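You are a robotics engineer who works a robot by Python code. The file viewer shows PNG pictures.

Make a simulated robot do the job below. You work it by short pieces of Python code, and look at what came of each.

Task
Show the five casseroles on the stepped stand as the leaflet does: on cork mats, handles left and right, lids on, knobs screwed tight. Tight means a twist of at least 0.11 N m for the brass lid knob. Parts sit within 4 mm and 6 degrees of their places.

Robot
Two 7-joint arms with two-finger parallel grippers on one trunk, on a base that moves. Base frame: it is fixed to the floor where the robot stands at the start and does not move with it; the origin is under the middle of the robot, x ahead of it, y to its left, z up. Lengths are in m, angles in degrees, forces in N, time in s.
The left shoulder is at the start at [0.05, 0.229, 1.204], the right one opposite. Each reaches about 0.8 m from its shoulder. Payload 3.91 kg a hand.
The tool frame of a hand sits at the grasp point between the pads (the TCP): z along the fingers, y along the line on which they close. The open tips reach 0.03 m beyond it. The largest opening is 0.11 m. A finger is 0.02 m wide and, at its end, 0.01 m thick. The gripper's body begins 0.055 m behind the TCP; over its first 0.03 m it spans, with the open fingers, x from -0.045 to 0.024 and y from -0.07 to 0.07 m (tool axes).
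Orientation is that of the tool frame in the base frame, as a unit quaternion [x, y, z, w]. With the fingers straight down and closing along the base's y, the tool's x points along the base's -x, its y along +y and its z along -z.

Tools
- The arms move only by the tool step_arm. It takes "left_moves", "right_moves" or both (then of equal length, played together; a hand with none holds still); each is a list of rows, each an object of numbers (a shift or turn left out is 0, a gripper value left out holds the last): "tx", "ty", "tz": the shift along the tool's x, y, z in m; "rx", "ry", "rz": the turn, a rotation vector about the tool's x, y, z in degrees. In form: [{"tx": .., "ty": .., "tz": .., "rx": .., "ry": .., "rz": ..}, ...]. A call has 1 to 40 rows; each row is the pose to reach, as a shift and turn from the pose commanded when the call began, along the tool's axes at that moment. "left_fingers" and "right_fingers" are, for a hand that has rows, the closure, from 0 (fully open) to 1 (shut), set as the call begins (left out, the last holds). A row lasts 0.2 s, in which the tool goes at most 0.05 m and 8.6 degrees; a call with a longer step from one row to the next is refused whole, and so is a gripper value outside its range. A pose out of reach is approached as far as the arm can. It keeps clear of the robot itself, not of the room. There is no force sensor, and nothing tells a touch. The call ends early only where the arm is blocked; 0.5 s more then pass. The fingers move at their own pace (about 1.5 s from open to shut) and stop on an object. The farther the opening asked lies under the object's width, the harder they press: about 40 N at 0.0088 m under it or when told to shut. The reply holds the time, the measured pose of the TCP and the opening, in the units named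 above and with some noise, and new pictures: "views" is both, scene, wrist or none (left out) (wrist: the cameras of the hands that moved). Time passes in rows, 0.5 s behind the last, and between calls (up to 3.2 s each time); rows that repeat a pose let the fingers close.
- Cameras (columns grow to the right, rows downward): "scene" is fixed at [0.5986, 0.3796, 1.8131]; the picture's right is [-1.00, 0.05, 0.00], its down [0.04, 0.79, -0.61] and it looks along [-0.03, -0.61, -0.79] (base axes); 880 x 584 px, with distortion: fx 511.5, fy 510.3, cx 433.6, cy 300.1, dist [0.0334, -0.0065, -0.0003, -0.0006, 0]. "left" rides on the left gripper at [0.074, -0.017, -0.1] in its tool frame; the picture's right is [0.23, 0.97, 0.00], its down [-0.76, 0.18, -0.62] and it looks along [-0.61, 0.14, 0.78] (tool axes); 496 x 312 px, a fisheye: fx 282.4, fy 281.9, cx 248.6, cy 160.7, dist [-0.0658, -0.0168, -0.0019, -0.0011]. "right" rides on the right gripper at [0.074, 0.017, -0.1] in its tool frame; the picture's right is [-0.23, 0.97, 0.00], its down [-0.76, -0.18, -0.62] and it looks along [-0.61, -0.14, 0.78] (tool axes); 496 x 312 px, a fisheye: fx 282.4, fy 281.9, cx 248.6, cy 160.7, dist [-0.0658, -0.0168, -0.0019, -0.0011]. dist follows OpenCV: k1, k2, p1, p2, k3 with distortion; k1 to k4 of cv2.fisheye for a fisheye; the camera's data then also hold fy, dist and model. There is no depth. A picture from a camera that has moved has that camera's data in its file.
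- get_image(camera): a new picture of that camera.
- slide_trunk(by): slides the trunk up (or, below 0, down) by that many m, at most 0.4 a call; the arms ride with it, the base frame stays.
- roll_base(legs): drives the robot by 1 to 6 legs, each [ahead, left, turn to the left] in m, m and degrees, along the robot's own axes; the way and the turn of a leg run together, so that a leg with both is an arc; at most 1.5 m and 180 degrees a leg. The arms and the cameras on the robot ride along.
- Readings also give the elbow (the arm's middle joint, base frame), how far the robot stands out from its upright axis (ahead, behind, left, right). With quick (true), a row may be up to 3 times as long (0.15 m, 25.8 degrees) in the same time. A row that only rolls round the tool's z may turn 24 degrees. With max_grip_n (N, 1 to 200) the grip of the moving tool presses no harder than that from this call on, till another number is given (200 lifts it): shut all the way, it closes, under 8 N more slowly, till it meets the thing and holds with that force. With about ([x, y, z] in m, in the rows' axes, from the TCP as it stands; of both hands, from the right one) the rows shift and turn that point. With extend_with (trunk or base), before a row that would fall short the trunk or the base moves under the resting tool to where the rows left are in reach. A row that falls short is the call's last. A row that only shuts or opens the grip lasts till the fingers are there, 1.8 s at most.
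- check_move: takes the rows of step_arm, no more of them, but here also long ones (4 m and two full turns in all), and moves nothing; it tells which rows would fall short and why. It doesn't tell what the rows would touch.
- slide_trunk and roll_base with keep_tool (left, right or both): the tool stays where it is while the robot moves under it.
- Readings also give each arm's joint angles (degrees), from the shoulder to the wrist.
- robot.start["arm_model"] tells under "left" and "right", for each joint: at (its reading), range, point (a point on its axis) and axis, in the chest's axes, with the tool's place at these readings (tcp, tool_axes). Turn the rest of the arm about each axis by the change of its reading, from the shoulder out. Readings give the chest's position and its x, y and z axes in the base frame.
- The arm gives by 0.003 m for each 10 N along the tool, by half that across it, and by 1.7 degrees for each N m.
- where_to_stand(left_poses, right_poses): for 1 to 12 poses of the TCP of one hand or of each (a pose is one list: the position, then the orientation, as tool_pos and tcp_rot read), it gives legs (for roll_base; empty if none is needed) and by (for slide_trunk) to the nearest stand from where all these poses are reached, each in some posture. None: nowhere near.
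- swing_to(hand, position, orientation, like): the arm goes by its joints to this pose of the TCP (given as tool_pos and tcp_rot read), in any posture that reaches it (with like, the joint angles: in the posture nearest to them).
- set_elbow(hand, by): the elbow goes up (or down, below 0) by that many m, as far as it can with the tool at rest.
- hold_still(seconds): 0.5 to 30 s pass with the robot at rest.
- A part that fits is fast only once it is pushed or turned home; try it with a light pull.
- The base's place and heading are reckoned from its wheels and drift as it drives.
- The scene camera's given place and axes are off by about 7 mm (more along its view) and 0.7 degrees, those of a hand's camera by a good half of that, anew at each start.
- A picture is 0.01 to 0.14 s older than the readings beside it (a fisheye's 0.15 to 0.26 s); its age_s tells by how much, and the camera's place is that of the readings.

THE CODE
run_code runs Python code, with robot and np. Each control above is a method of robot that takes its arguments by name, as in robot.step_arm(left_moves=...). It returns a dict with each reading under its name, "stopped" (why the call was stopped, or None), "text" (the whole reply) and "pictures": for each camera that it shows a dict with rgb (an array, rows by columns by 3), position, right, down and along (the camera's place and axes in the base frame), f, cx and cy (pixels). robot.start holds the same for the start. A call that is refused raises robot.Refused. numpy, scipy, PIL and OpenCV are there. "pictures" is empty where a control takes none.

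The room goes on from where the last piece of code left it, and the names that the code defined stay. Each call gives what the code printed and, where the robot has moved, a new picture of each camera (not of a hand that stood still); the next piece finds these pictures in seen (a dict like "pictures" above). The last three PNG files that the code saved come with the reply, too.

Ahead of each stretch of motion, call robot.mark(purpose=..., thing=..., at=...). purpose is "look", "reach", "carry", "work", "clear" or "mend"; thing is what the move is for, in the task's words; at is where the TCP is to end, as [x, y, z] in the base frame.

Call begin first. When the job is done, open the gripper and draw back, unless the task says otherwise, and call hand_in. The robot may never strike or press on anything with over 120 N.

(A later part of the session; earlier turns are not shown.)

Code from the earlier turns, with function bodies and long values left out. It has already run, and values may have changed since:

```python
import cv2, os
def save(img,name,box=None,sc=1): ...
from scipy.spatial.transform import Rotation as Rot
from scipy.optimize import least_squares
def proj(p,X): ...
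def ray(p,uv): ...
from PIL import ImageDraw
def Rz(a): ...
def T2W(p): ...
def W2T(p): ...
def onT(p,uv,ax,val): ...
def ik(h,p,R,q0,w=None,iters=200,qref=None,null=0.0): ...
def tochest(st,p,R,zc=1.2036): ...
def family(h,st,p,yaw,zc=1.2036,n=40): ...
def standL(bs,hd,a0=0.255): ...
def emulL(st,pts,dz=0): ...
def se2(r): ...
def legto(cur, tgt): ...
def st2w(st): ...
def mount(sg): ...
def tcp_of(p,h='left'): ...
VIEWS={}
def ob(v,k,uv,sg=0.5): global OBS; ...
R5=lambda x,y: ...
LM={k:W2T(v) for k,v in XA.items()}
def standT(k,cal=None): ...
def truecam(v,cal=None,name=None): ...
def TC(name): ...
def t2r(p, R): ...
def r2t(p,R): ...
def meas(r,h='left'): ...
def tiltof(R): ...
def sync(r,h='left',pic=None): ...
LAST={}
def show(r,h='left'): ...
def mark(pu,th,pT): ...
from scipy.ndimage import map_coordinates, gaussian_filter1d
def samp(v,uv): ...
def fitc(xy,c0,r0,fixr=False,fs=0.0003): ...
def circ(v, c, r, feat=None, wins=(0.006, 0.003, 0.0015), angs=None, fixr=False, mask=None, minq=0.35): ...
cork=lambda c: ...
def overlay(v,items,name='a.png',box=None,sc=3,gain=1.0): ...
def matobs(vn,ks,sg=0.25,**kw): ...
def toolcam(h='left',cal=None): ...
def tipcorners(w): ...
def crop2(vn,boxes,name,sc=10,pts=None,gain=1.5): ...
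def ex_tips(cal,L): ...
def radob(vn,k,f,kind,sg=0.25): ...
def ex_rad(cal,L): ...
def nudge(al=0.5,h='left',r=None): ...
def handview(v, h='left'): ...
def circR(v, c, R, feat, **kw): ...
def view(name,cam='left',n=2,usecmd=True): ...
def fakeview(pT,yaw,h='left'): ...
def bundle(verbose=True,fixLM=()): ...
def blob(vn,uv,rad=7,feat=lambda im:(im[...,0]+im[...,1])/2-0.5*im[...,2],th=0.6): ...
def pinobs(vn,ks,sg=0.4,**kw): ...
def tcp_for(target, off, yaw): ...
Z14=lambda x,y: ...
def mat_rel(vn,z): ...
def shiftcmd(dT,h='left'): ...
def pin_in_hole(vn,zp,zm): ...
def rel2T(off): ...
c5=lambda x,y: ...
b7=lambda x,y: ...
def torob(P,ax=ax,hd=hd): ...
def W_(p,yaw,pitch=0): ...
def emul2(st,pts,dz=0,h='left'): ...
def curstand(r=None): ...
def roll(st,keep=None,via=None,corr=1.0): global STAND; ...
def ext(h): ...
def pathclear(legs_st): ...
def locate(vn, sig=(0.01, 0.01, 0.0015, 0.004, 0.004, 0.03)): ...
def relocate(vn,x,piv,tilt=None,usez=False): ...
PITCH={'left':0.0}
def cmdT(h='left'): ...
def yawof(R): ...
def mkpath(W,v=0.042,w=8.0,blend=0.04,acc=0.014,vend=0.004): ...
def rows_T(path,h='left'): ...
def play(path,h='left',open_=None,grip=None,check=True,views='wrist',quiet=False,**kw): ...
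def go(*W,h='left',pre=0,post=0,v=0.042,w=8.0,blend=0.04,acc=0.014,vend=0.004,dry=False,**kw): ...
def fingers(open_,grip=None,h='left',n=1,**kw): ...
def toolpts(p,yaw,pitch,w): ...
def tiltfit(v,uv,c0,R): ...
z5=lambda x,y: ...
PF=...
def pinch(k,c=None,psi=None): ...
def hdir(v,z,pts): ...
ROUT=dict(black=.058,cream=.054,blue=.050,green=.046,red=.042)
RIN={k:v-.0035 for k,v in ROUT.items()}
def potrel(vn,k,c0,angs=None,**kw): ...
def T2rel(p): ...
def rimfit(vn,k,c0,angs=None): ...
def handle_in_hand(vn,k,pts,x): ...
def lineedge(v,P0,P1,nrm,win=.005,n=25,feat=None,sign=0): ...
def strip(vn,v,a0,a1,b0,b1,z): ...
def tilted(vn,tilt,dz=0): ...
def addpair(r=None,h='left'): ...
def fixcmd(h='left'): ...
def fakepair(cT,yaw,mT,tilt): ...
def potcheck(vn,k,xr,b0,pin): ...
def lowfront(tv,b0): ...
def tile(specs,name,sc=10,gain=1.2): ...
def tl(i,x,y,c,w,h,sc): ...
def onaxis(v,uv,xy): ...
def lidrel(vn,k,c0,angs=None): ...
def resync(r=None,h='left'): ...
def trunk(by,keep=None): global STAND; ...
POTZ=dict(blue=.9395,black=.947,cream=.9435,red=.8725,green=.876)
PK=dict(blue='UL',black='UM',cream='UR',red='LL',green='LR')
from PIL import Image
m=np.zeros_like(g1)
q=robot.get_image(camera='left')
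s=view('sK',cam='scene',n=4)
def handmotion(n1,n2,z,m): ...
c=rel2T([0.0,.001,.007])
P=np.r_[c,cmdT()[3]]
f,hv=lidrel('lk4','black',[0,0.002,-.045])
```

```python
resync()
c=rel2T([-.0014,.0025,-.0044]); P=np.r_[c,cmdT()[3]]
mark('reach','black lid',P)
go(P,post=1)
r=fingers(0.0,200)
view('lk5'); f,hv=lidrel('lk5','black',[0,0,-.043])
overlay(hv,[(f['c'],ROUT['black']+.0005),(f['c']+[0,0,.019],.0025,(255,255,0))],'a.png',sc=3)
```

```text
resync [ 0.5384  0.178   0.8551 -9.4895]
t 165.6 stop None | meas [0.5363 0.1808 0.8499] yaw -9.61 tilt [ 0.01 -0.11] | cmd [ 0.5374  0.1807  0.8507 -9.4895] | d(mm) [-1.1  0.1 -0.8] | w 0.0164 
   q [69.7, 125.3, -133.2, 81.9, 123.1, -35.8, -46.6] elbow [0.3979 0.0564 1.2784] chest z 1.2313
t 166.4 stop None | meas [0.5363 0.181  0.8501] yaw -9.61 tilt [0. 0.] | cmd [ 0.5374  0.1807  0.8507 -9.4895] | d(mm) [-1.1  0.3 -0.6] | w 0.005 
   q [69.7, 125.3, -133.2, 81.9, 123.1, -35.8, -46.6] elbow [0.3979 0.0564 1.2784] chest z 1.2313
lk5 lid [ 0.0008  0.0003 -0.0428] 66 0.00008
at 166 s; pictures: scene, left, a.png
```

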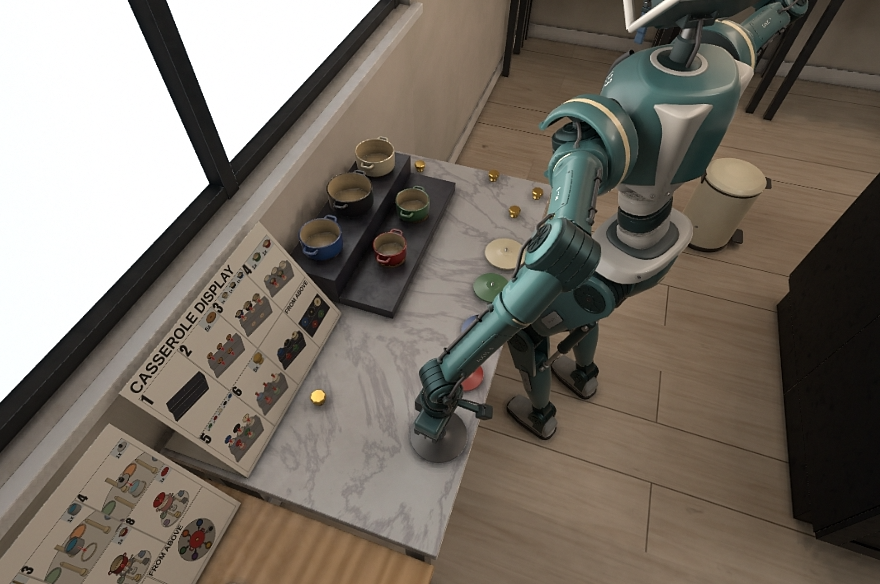

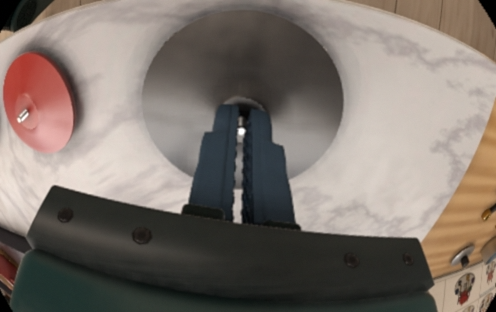

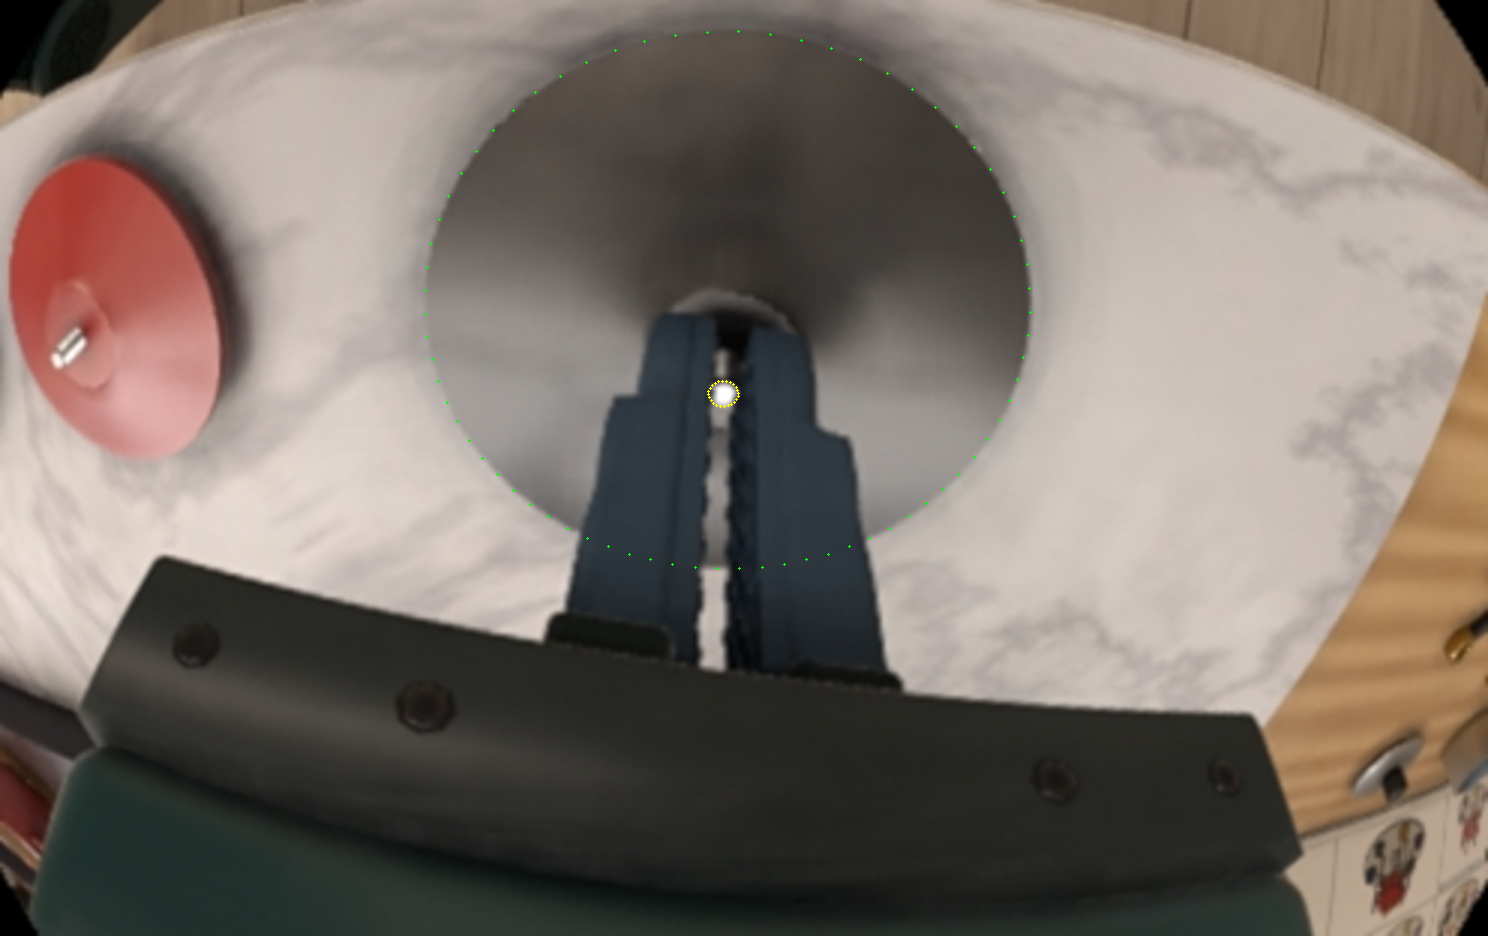

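```python
c=cmdT()
mark('carry','black lid',[.9463,-.3157,.992])
go([c[0],c[1],.875,c[3]],[.70,0.0,.97,-5],[.86,-.15,1.018,0],[.94,-.19,1.018,0],v=.04,acc=.01,post=1)
addpair()
view('lk6'); f,hv=lidrel('lk6','black',[0,0,-.043]); LOFF=f['c'].copy()
c0=T2rel([.9463,-.3157,.9465]); print(c0)
overlay(hv,[(f['c'],ROUT['black']+.0005),(c0,RIN['black'],(255,0,0))],'a.png',sc=3,gain=1.4)
```

```text
t 170.5 stop None | meas [ 0.9372 -0.1899  1.0167] yaw -0.04 tilt [-0.22 -0.05] | cmd [ 0.94  -0.19   1.018  0.   ] | d(mm) [-2.8  0.1 -1.3] | w 0.0001 
   q [53.6, 61.8, -36.7, 68.6, 67.0, -102.2, 25.3] elbow [ 0.6613 -0.0794  1.1519] chest z 1.2313
lk6 lid [ 0.0019 -0.0028 -0.0446] 25 0.00043
[ 0.0063 -0.1257 -0.0715]
at 171 s; pictures: scene, left, a.png
```

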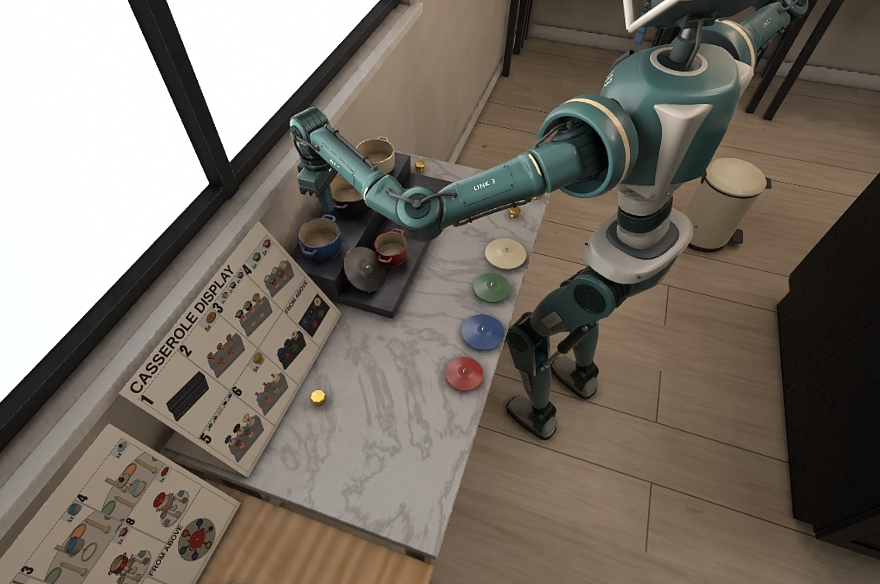

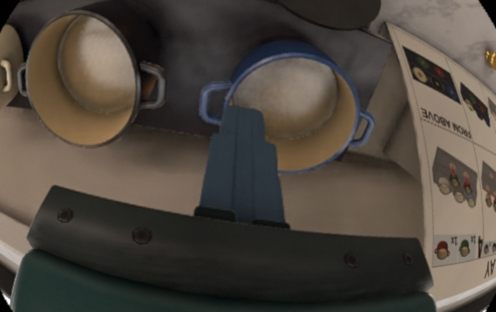

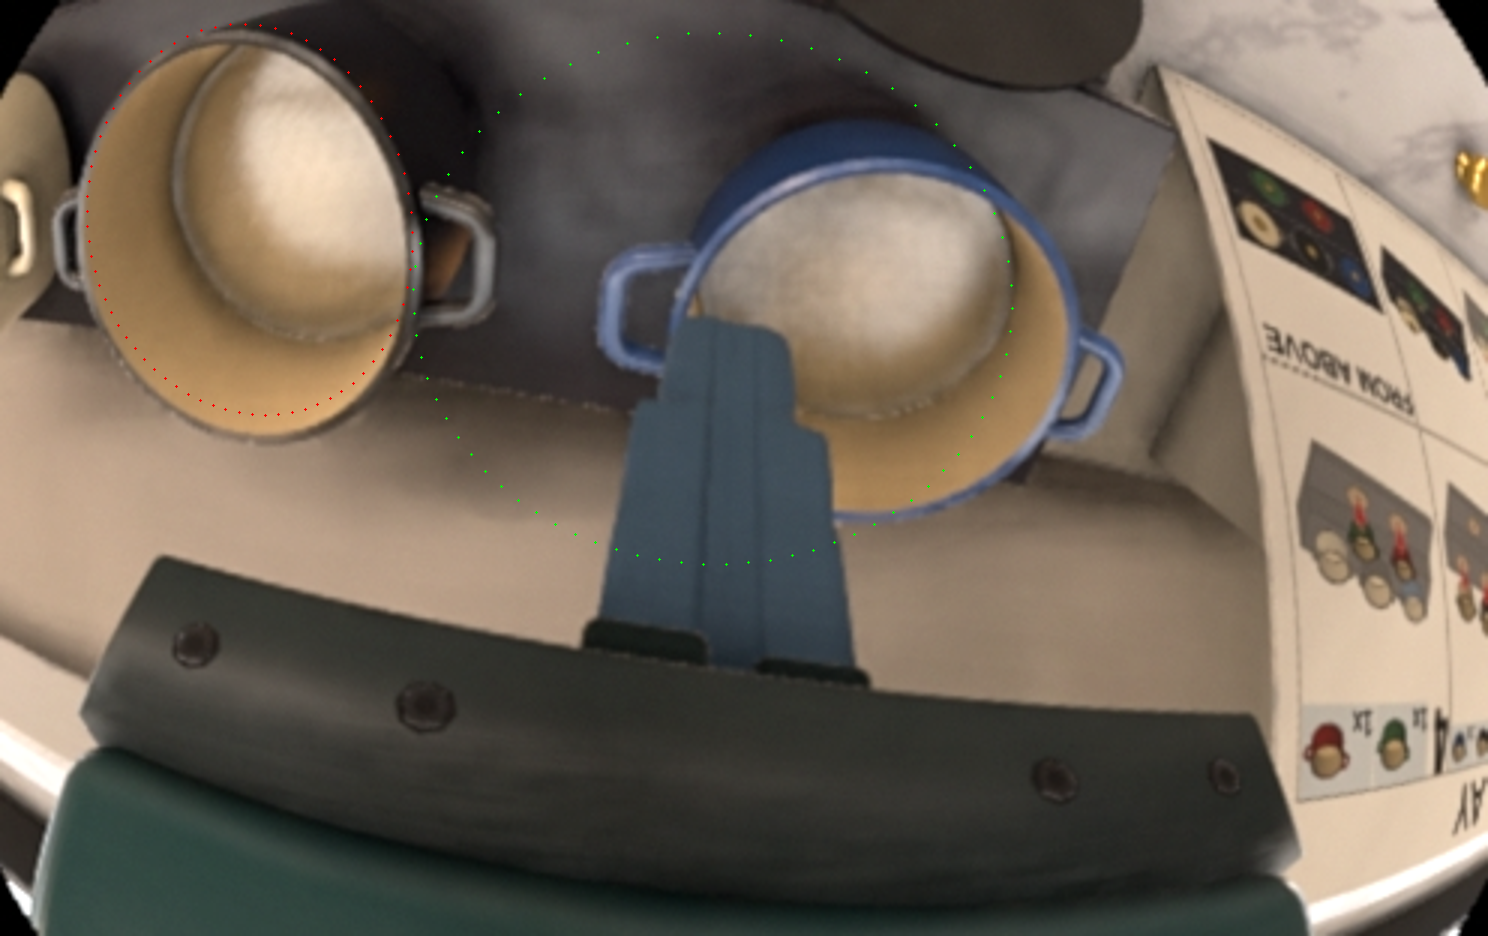

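```python
s=view('sL',cam='scene',n=6)
save(np.clip(s['rgb']*1.5,0,255).astype(np.uint8),'a.png',(290,180,450,330),8)
save(np.clip(VIEWS['sK']['rgb']*1.5,0,255).astype(np.uint8),'b.png',(290,180,450,330),8)
print(LAST['r']['text'])
```

```text
t: 170.5
left_tool_pos: [0.7892, -0.5466, 1.0167]
left_tcp_rot: [0.202, 0.979, 0.0, -0.002]
left_gripper_width: 0.0001
left_joint angles: [53.6, 61.8, -36.7, 68.6, 67.0, -102.2, 25.3]
left_elbow: [0.5794, -0.336, 1.1519]
right_tool_pos: [-0.0551, -0.9481, 1.1977]
right_tcp_rot: [0.438, 0.899, -0.001, 0.0]
right_gripper_width: 0.1098
right_joint angles: [45.3, 92.4, -11.9, 125.9, -67.4, 115.4, -140.1]
right_elbow: [-0.314, -0.8751, 1.2505]
left joints allow a turn about the tool's z of: [200.0, -150.0]
trunk travel left (down, up): [-0.452, 0.051]
robot x, y, heading: [0.0733, -0.5025, -51.9]
stands out: [0.527, 0.295, 0.593, 0.602]
chest position: [0.0758, -0.4982, 1.2313]
chest axes: [[0.6165, -0.7874, -0.0001], [0.7874, 0.6165, 0.0], [0.0, -0.0001, 1.0]]
at 171 s; pictures: a.png, b.png
```

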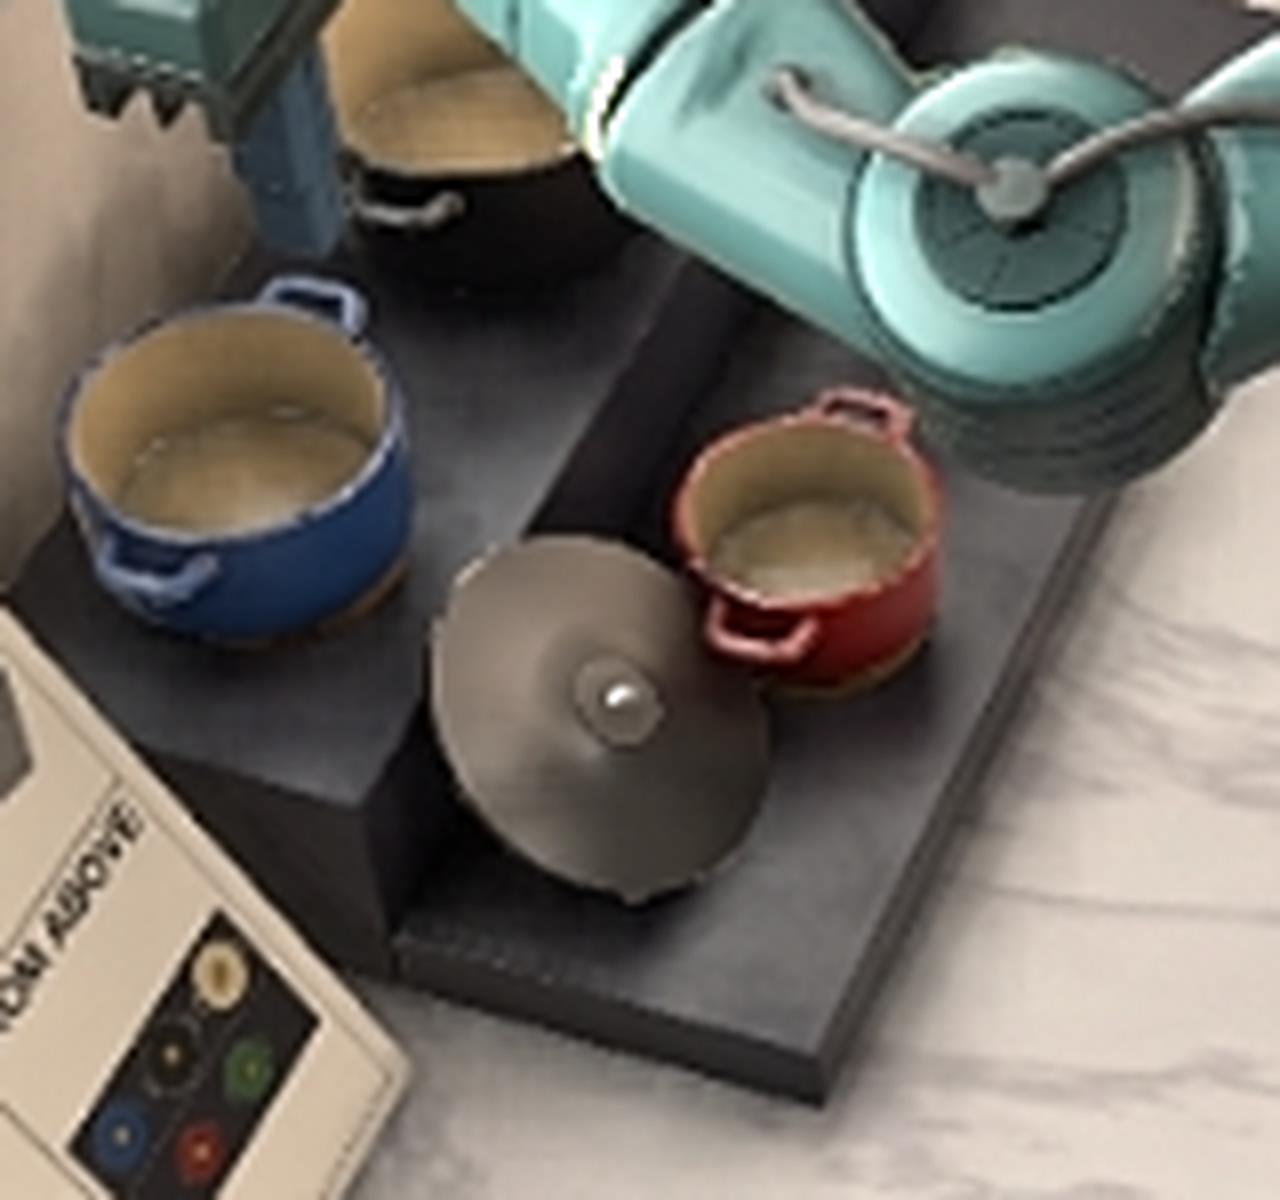

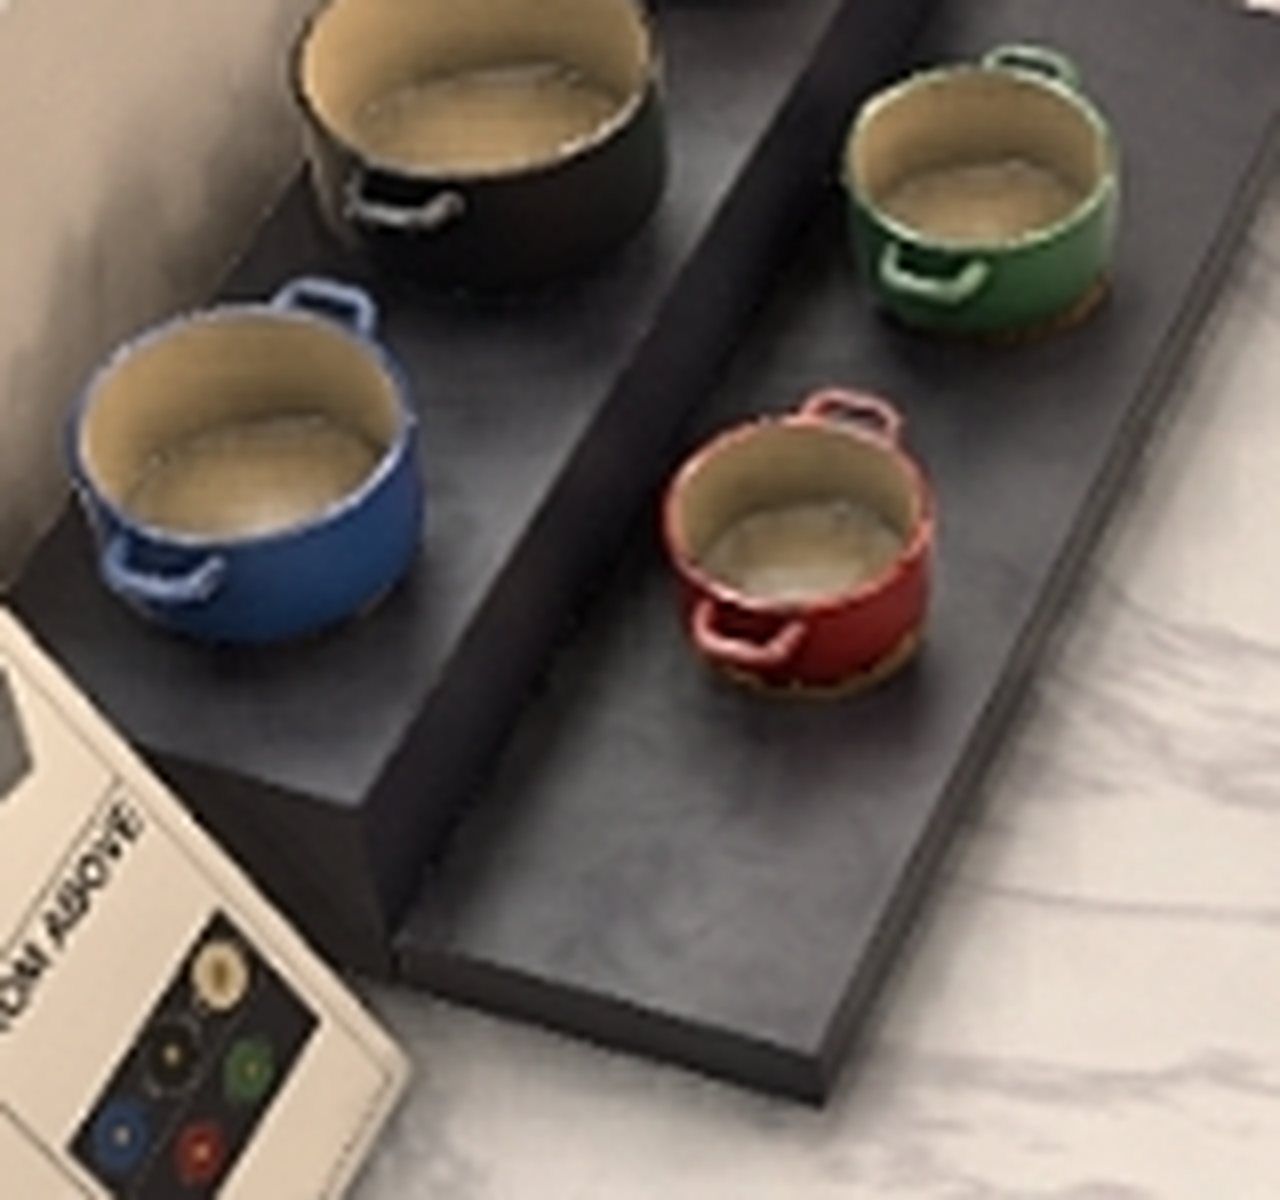

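```python
for k,g in (('black',[.011,-.125,-.071]),('blue',[.015,.04,-.078])):
    hv=handview(VIEWS['lk6'])
    angs=list(range(0,360,3)) if k=='black' else [a for a in range(0,360,3) if not (262<a<340)]
    f=circR(hv,g,RIN[k],PF[k],wins=(.005,.002,.0015),angs=angs); print(k,f['c'],f['n'],f['rms'],'T',rel2T(f['c']))
for vn in ('sK','sL'):
    tv=TC(vn)
    for k in ('blue','red'):
        pin=LM['pin'+PK[k]]
        f=circ(tv,[pin[0],pin[1],POTZ[k]],RIN[k],PF[k],wins=(.006,.004,.003),fixr=True); print(vn,k,np.round((f['c'][:2]-pin[:2])*1000,1),f['n'],f['rms'])
```

```text
black [ 0.0108 -0.1259 -0.0688] 116 9.730103278567798e-05 T [ 0.9508 -0.3159  0.9492]
blue [ 0.0149  0.0402 -0.0755] 85 7.934022513692365e-05 T [ 0.9549 -0.1498  0.9425]
sK blue [ 1.4 -1.2] 70 0.00020663592551722204
sK red [-0.1 -0.8] 52 0.00039392205664883287
sL blue [ 5.  -1.3] 69 0.0002325257062371945
sL red [-0.7 -3. ] 58 0.00027301477007495717
at 171 s; pictures: none, as the robot has not moved
```

```python
def basis(n):
    n=np.array(n,float)/np.linalg.norm(n); u=np.cross([0,1,0],n); u/=np.linalg.norm(u); return u,np.cross(n,u),n
def ring(c,n,R,angs):
    u,w,n=basis(n); a=np.radians(angs); return np.array(c)+R*(np.outer(np.cos(a),u)+np.outer(np.sin(a),w))
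def edges3(v,c,n,R,angs,win,feat=None):
    out=[]
    for a in angs:
        d=ring([0,0,0],n,1,[a])[0]; dr=np.linspace(-win-.001,win+.001,81); uv=proj(v,T2W(np.array(c)+np.outer(R+dr,d))); col=samp(v,uv)
        if np.isnan(col).any(): continue
        px=np.linalg.norm(uv[-1]-uv[0])/80; sg=max(.7/px,1)
        g=np.linalg.norm(gaussian_filter1d(col,sg,axis=0,order=1,mode='nearest'),axis=1) if feat is None else -gaussian_filter1d(feat(col),sg,order=1,mode='nearest')
        g=np.where(abs(dr)<=win,g,-1e9); i=int(np.argmax(g))
        if g[i-1]<-1e8 or g[i+1]<-1e8: continue
        off=.5*(g[i-1]-g[i+1])/(g[i-1]-2*g[i]+g[i+1]-1e-12); out.append(uv[i]+off*(uv[i+1]-uv[i]))
    return np.array(out)
def ringres(v,uv,c,n,R):
    n=np.array(n)/np.linalg.norm(n); rays=W2T(ray(v,uv)); cam=W2T(v['position']); t=((c-cam)@n)/(rays@n); return np.linalg.norm(cam+rays*t[:,None]-c,axis=1)-R
def draw3(v,items,name,box=None,sc=3,gain=1.4):
    im=Image.fromarray(np.clip(v['rgb']*float(gain),0,255).astype(np.uint8)); box=box or (0,0,im.width,im.height); im=im.crop(box); im=im.resize((int(im.width*sc),int(im.height*sc)),Image.BICUBIC); d=ImageDraw.Draw(im)
    for P,col in items:
        for u in (proj(v,T2W(np.atleast_2d(P)))-box[:2]+.5)*sc-.5: d.ellipse([u[0]-1.5,u[1]-1.5,u[0]+1.5,u[1]+1.5],fill=col)
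    im.save(name)
tv=TC('sL'); RL=ROUT['black']+.0005
man=np.array([(432,660),(455,585),(520,538),(600,538),(680,575),(768,745),(755,820),(700,885),(630,898),(540,868),(470,790),(440,720)])/8+[290,180]-.5
stud=np.array([[621,694]])/8+[290,180]-.5
# hand view of the far/top edge
hv6=handview(VIEWS['lk6']); e6=np.array([(860,22),(900,52),(950,74),(1010,87),(1070,84),(1115,62),(1138,28)])/3-.5
O6=np.array([.94-.0045,-.19+.0002,1.018-.0027])
def res(x,uv):
    c=x[:3]; n=np.array([x[3],x[4],1.]); n/=np.linalg.norm(n)
    low=c[2]-RL*np.hypot(n[0],n[1])-.003*n[2]
    return np.r_[ringres(tv,uv,c,n,RL)/.001,(proj(tv,T2W(c+.019*n))[0]-stud[0])/.4,(low-.8285)/.001,ringres(hv6,e6,c-O6,n,RL)/.0015]
x=np.r_[.835,-.135,.868,-.7,0]; o=least_squares(res,x,args=(man,),x_scale=[.001]*3+[.02]*2); x=o.x; print(x,np.round(o.fun,1))
for win in (.004,.003):
    uv=edges3(tv,x[:3],np.r_[x[3:],1],RL,range(0,360,4),win); o=least_squares(res,x,args=(uv,),loss='cauchy',x_scale=[.001]*3+[.02]*2); x=o.x
BC=x[:3]; BN=np.r_[x[3:],1]; BN/=np.linalg.norm(BN); print(BC,BN,'tilt',np.degrees(np.arccos(BN[2])),'az',np.degrees(np.arctan2(-BN[1],-BN[0])),np.round(o.fun[-10:],1))
print('step edge to lid plane',(np.array([.8765,BC[1],.8885])-BC)@BN)
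draw3(tv,[(ring(BC,BN,RL,range(0,360,6)),(0,255,0)),(BC+.019*BN,(255,0,0)),(ring(BC+.008*BN,BN,.0147,range(0,360,15)),(255,255,0))],'a.png',(320,220,420,310),12)
```

```text
[ 0.8358 -0.1403  0.8638 -0.7428  0.0209] [-1.5  0.2  0.9  0.5  0.7 -1.  -0.1  2.3  2.   1.  -2.3 -2.7  3.5 -1.6 -2.   0.8  1.5  1.2  0.6  0.  -0.3 -0.2]
[ 0.8358 -0.1408  0.8629] [-0.6114  0.013   0.7912] tilt 37.69759388781128 az -1.2190432138337093 [ 4.  -1.2 -3.8  1.   1.9  1.7  1.1  0.5  0.2  0.3]
step edge to lid plane -0.004583060686952918
at 171 s; pictures: a.png
```

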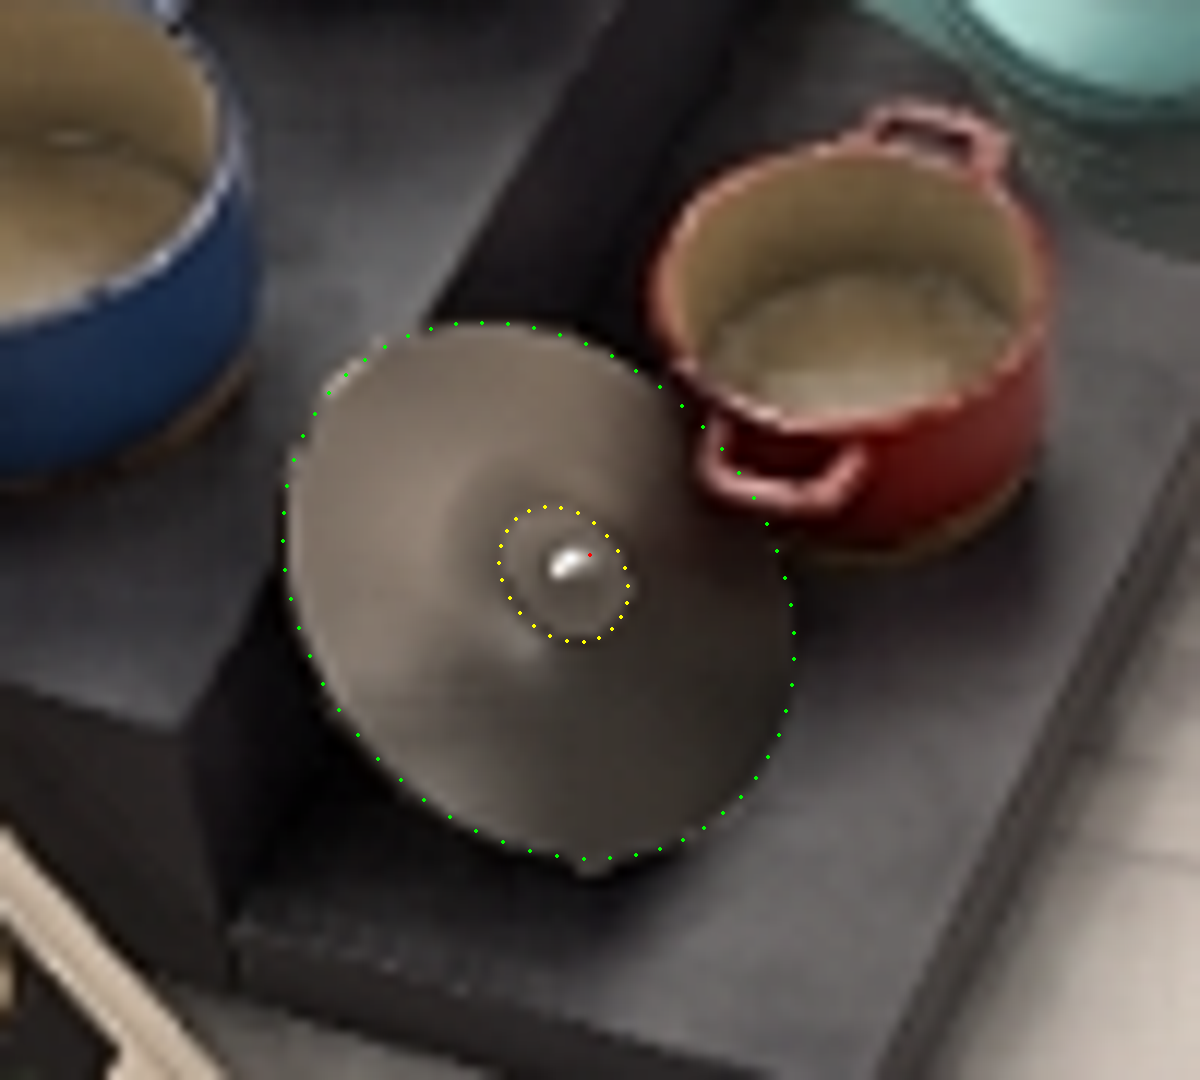

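```python
def Rh():
    return Rz(np.radians(cmdT()[3]))@Rot.from_euler('y',-PITCH['left'],degrees=True).as_matrix()
def rel2T(off): return cmdT()[:3]+Rh()@np.array(off,float)
def T2rel(p): return Rh().T@(np.array(p)-cmdT()[:3])
fixcmd()
P=np.r_[BC+BN*.068+[.003,0,.001],-1,37.7]; print(P)
mark('mend','black lid',BC+BN*.0428)
pth=go([.86,-.165,.99,0,12],P,post=1,dry=True); print(np.round(pth,3))
play(pth,open_=.022)
addpair()
view('lk7'); hv=handview(VIEWS['lk7']); c0=T2rel(BC); print(c0)
overlay(hv,[(c0,RL),(c0+[0,0,.019],.0025,(255,255,0))],'a.png',sc=3,gain=1.6)
```

```text
fix z mm -0.7 tilt deg [0.02 0.12] z res [ 0.3 -0.3]
[ 0.7972 -0.1399  0.9177 -1.     37.7   ]
9 every row is in reach
[[ 0.928 -0.186  1.013  0.     1.872]
 [ 0.903 -0.178  1.004  0.     5.616]
 [ 0.866 -0.167  0.99  -0.048 11.886]
 [ 0.841 -0.157  0.968 -0.301 19.741]
 [ 0.822 -0.15   0.946 -0.607 27.598]
 [ 0.807 -0.144  0.929 -0.84  33.584]
 [ 0.799 -0.141  0.92  -0.971 36.952]
 [ 0.797 -0.14   0.918 -1.    37.7  ]
 [ 0.797 -0.14   0.918 -1.    37.7  ]]
t 172.6 stop None | meas [ 0.7952 -0.1399  0.9194] yaw -1.04 tilt [35.07 -0.72] | cmd [ 0.7972 -0.1399  0.9177 -1.    ] | d(mm) [-2.1  0.   1.7] | w 0.0221 
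   q [22.6, 103.5, -69.2, 122.1, 16.1, -36.4, 101.8] elbow [0.5503 0.0263 1.288 ] chest z 1.2336
[-0.003  -0.0002 -0.067 ]
at 173 s; pictures: scene, left, a.png
```

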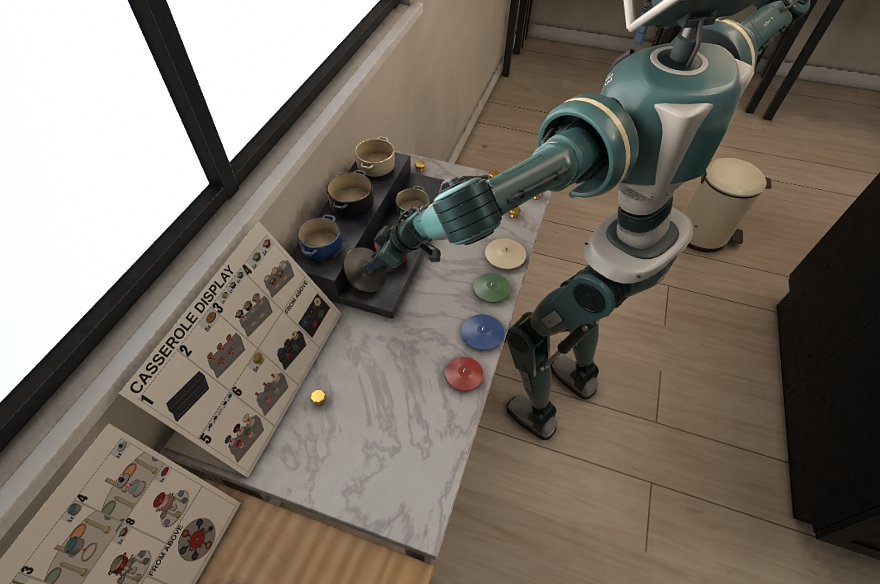

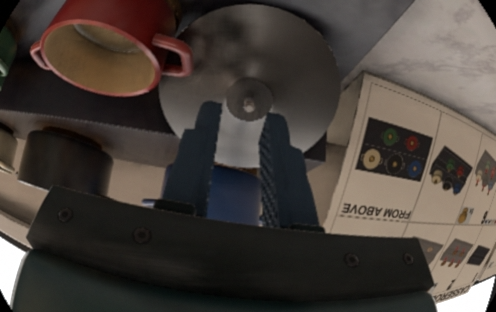

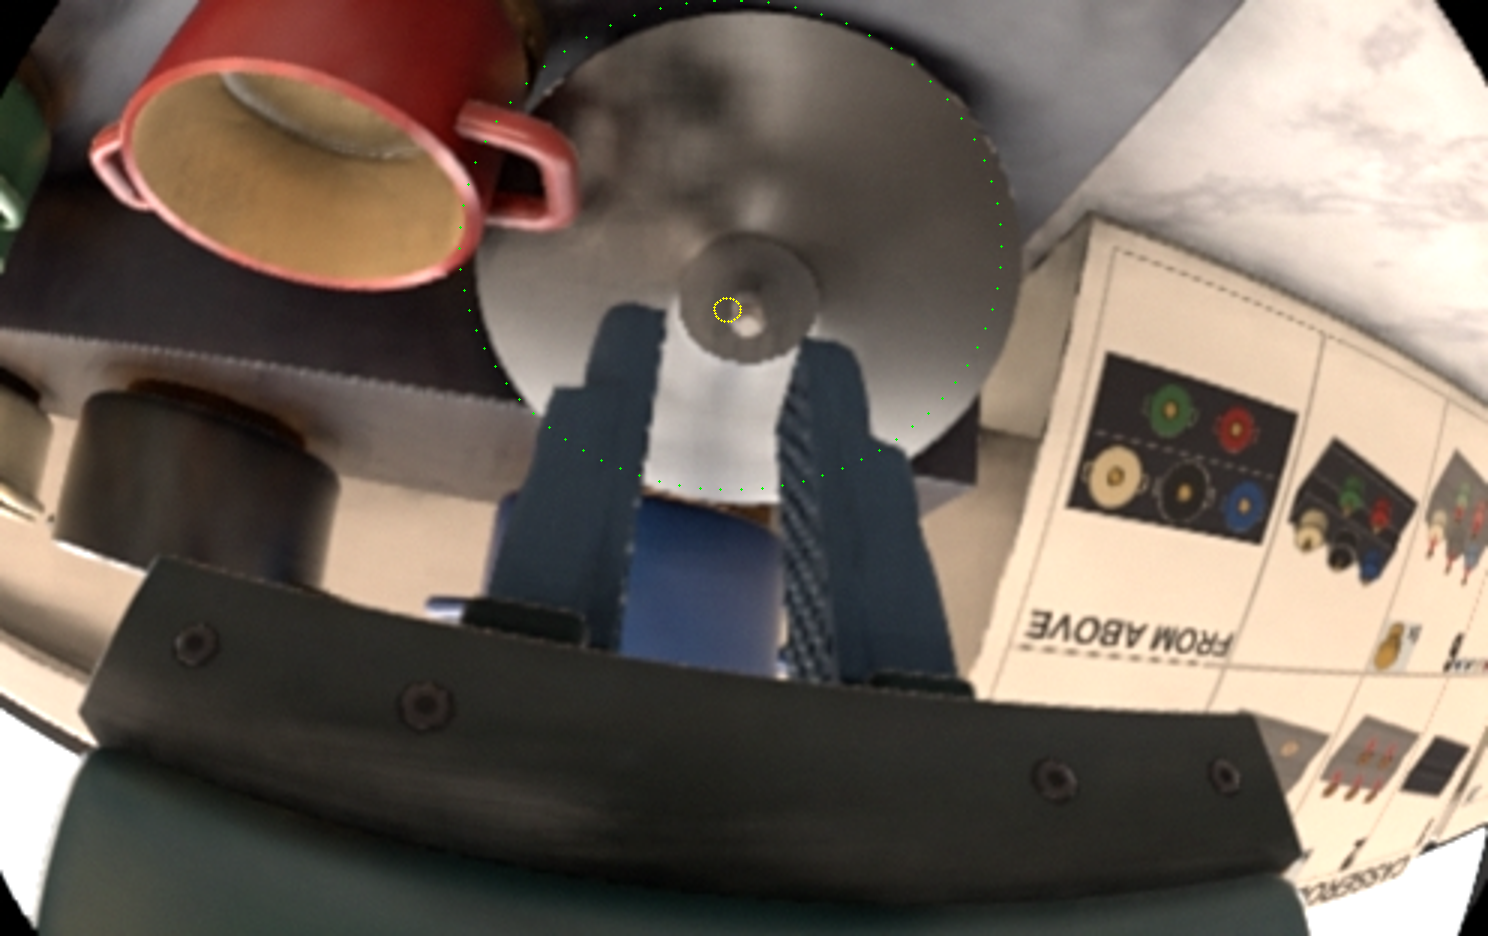

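```python
def lidfit(vn,k,c0,n0=(0,0),angs=None,wins=(.005,.0025,.0015),quiet=False):
    hv=handview(VIEWS[vn]); R=ROUT[k]+.0005; angs=[a for a in range(0,360,3) if not(a<48 or a>318)] if angs is None else angs
    x=np.r_[c0,n0]
    for win in wins:
        uv=edges3(hv,x[:3],np.r_[x[3:],1],R,angs,win)
        o=least_squares(lambda x:np.r_[ringres(hv,uv,x[:3],np.r_[x[3:],1],R),x[3:]*.0005],x,loss='cauchy',f_scale=.0002,x_scale=[.001]*3+[.02]*2); x=o.x
    if not quiet: print(vn,k,'centre',np.round(x[:3],4),'normal deg',np.round(np.degrees(np.arctan(x[3:])),2),'n',(abs(o.fun)<.0004).sum(),'med %.5f'%np.median(abs(o.fun)))
    return x,hv
def showlid(x,hv,k,name='a.png',gain=1.4,box=None,sc=3):
    n=np.r_[x[3:],1]; n/=np.linalg.norm(n)
    draw3(hv,[(ring(x[:3],n,ROUT[k]+.0005,range(0,360,6)),(0,255,0)),(ring(x[:3]+.019*n,n,.0025,range(0,360,30)),(255,0,0)),(ring(x[:3]+.008*n,n,.0147,range(0,360,12)),(255,255,0))],name,box,sc,gain)
angs=[a for a in range(0,360,3) if (45<a<215) or (275<a<305) or a<12 or a>350]
x,hv=lidfit('lk7','black',[0,.004,-.067],angs=angs); showlid(x,hv,'black'); X7=x
showlid(x,hv,'black','b.png',2.0,(190,60,310,160),11)
for vn in ('lk1','lk4','lk5'): lidfit(vn,'black',[0,0.001,-.044])
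```

```text
lk7 black centre [-0.0017  0.0042 -0.0643] normal deg [-0.38 -0.55] n 60 med 0.00008
lk1 black centre [-0.0006 -0.0012 -0.0415] normal deg [-0.05 -0.05] n 86 med 0.00009
lk4 black centre [-0.0014  0.0024 -0.0473] normal deg [-0.16 -0.21] n 87 med 0.00011
lk5 black centre [ 0.0007  0.0001 -0.0428] normal deg [-0.08 -0.28] n 87 med 0.00011
at 173 s; pictures: a.png, b.png
```

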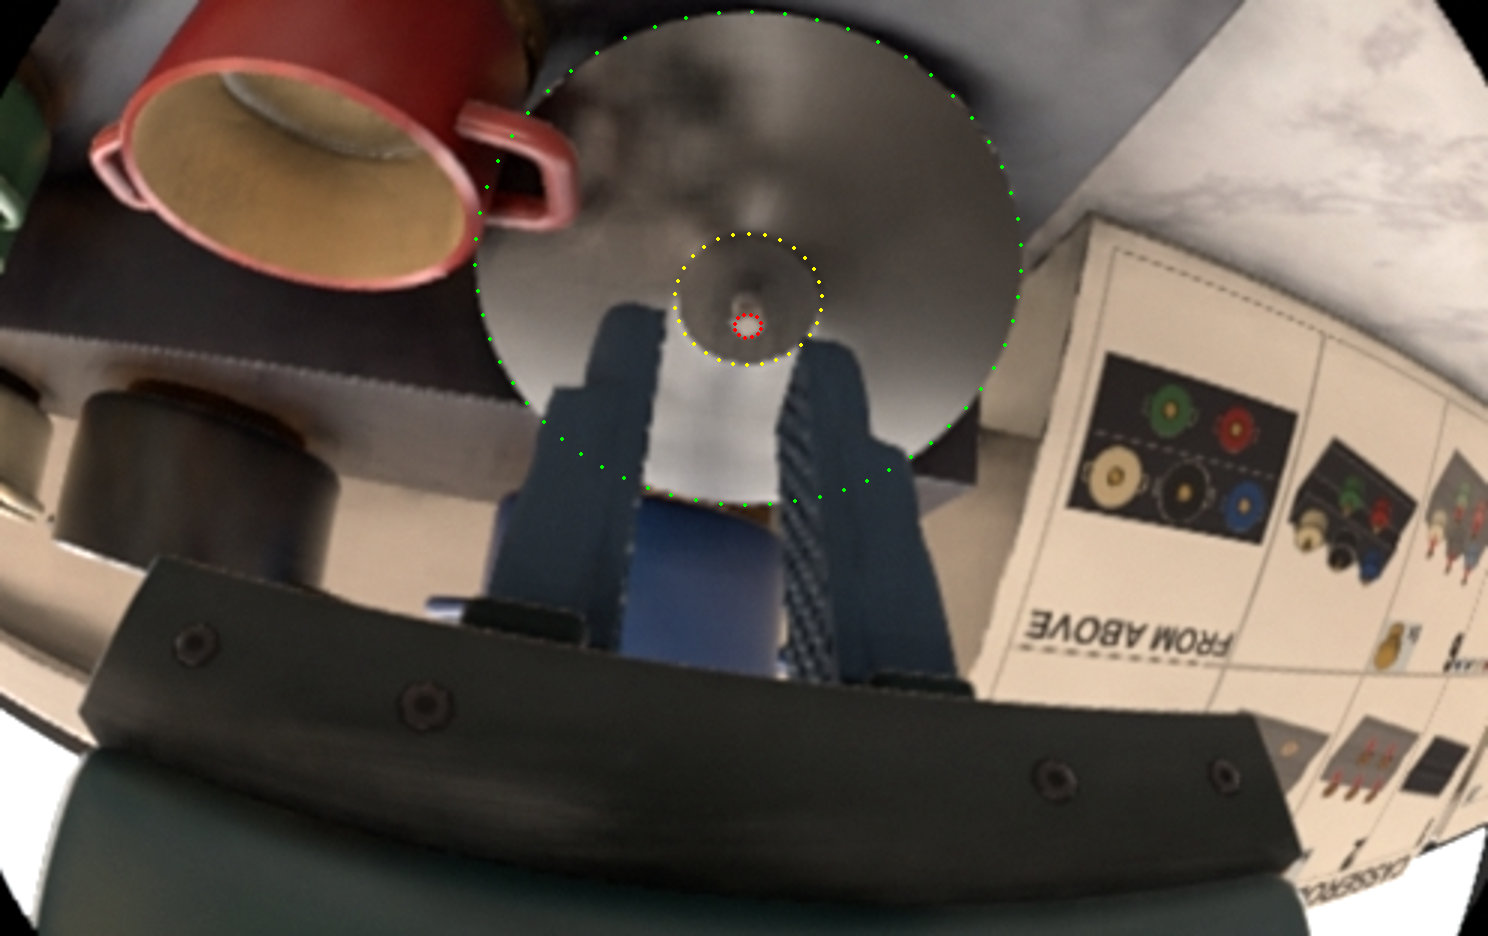

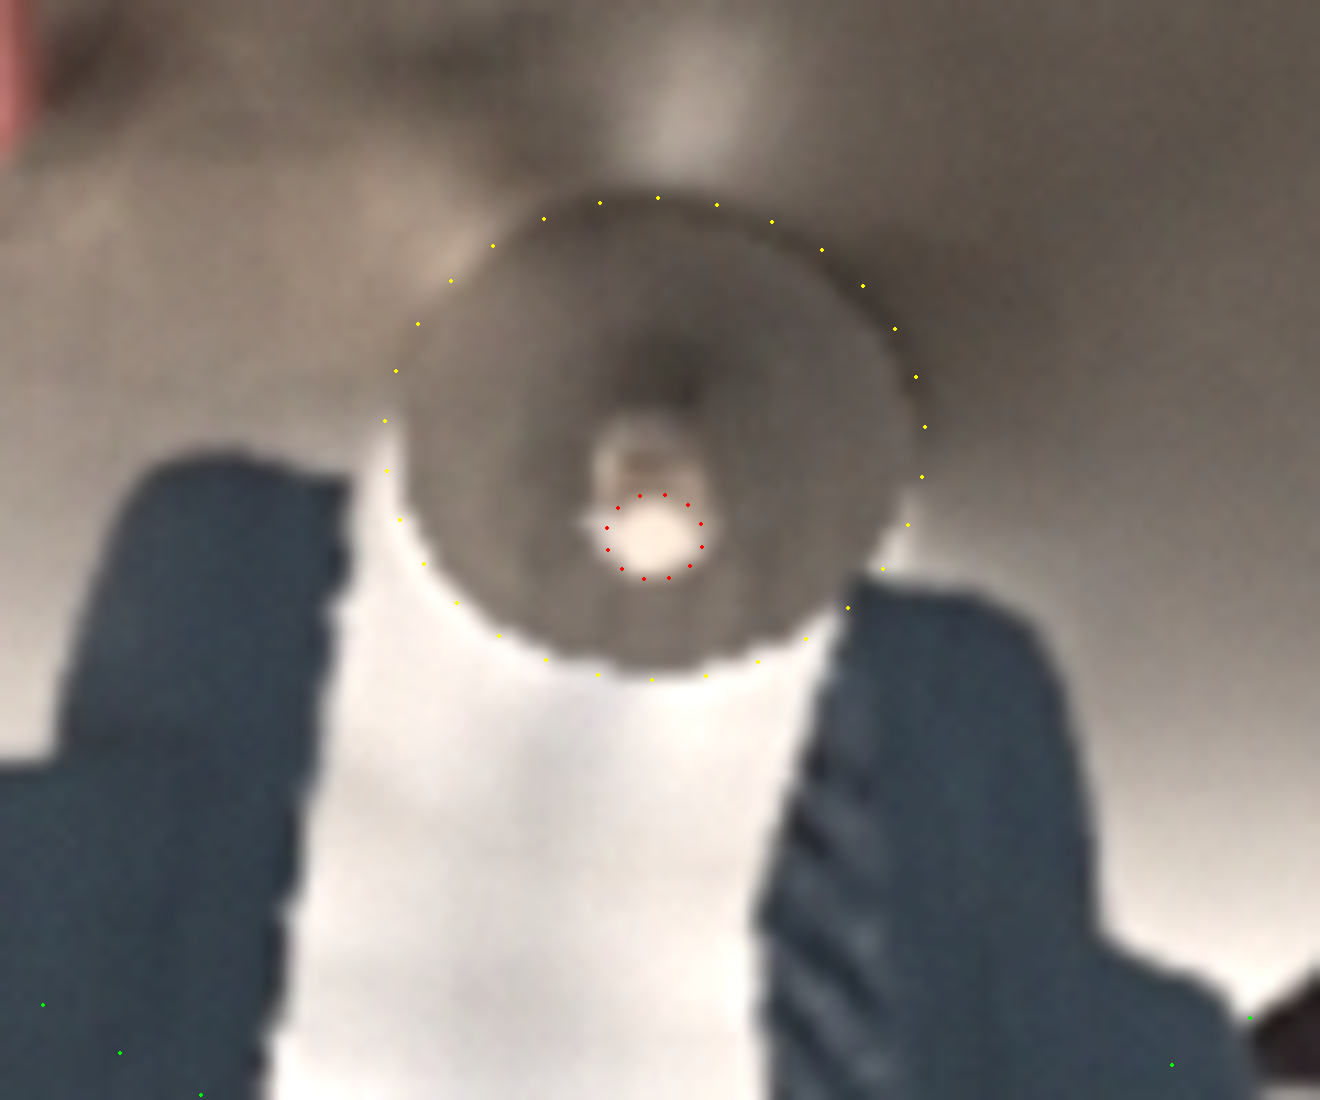

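```python
hv=handview(VIEWS['lk7'])
nr=np.array([[855,575]])/11+[190,60]-.5; fr=np.array([[755,912]])/11+[190,60]-.5
for z in (-.028,-.03,-.032,-.034): print(z,onT(hv,nr,2,z),onT(hv,fr,2,z))
print(W2T(hv['position']))
p=robot.get_image(camera='right')['pictures']['right']; save(np.clip(p['rgb']*1.6,0,255).astype(np.uint8),'a.png',(60,70,460,250),4)
save(np.clip(VIEWS['lk5']['rgb']*2.0,0,255).astype(np.uint8),'b.png',(200,85,290,175),12)
```

```text
-0.028 [[-0.0106  0.0112 -0.028 ]] [[ 0.0084  0.0112 -0.028 ]]
-0.03 [[-0.0096  0.0116 -0.03  ]] [[ 0.0097  0.0116 -0.03  ]]
-0.032 [[-0.0086  0.012  -0.032 ]] [[ 0.0111  0.012  -0.032 ]]
-0.034 [[-0.0076  0.0124 -0.034 ]] [[ 0.0124  0.0123 -0.034 ]]
[-0.073  -0.0128  0.0964]
at 173 s; pictures: a.png, b.png
```

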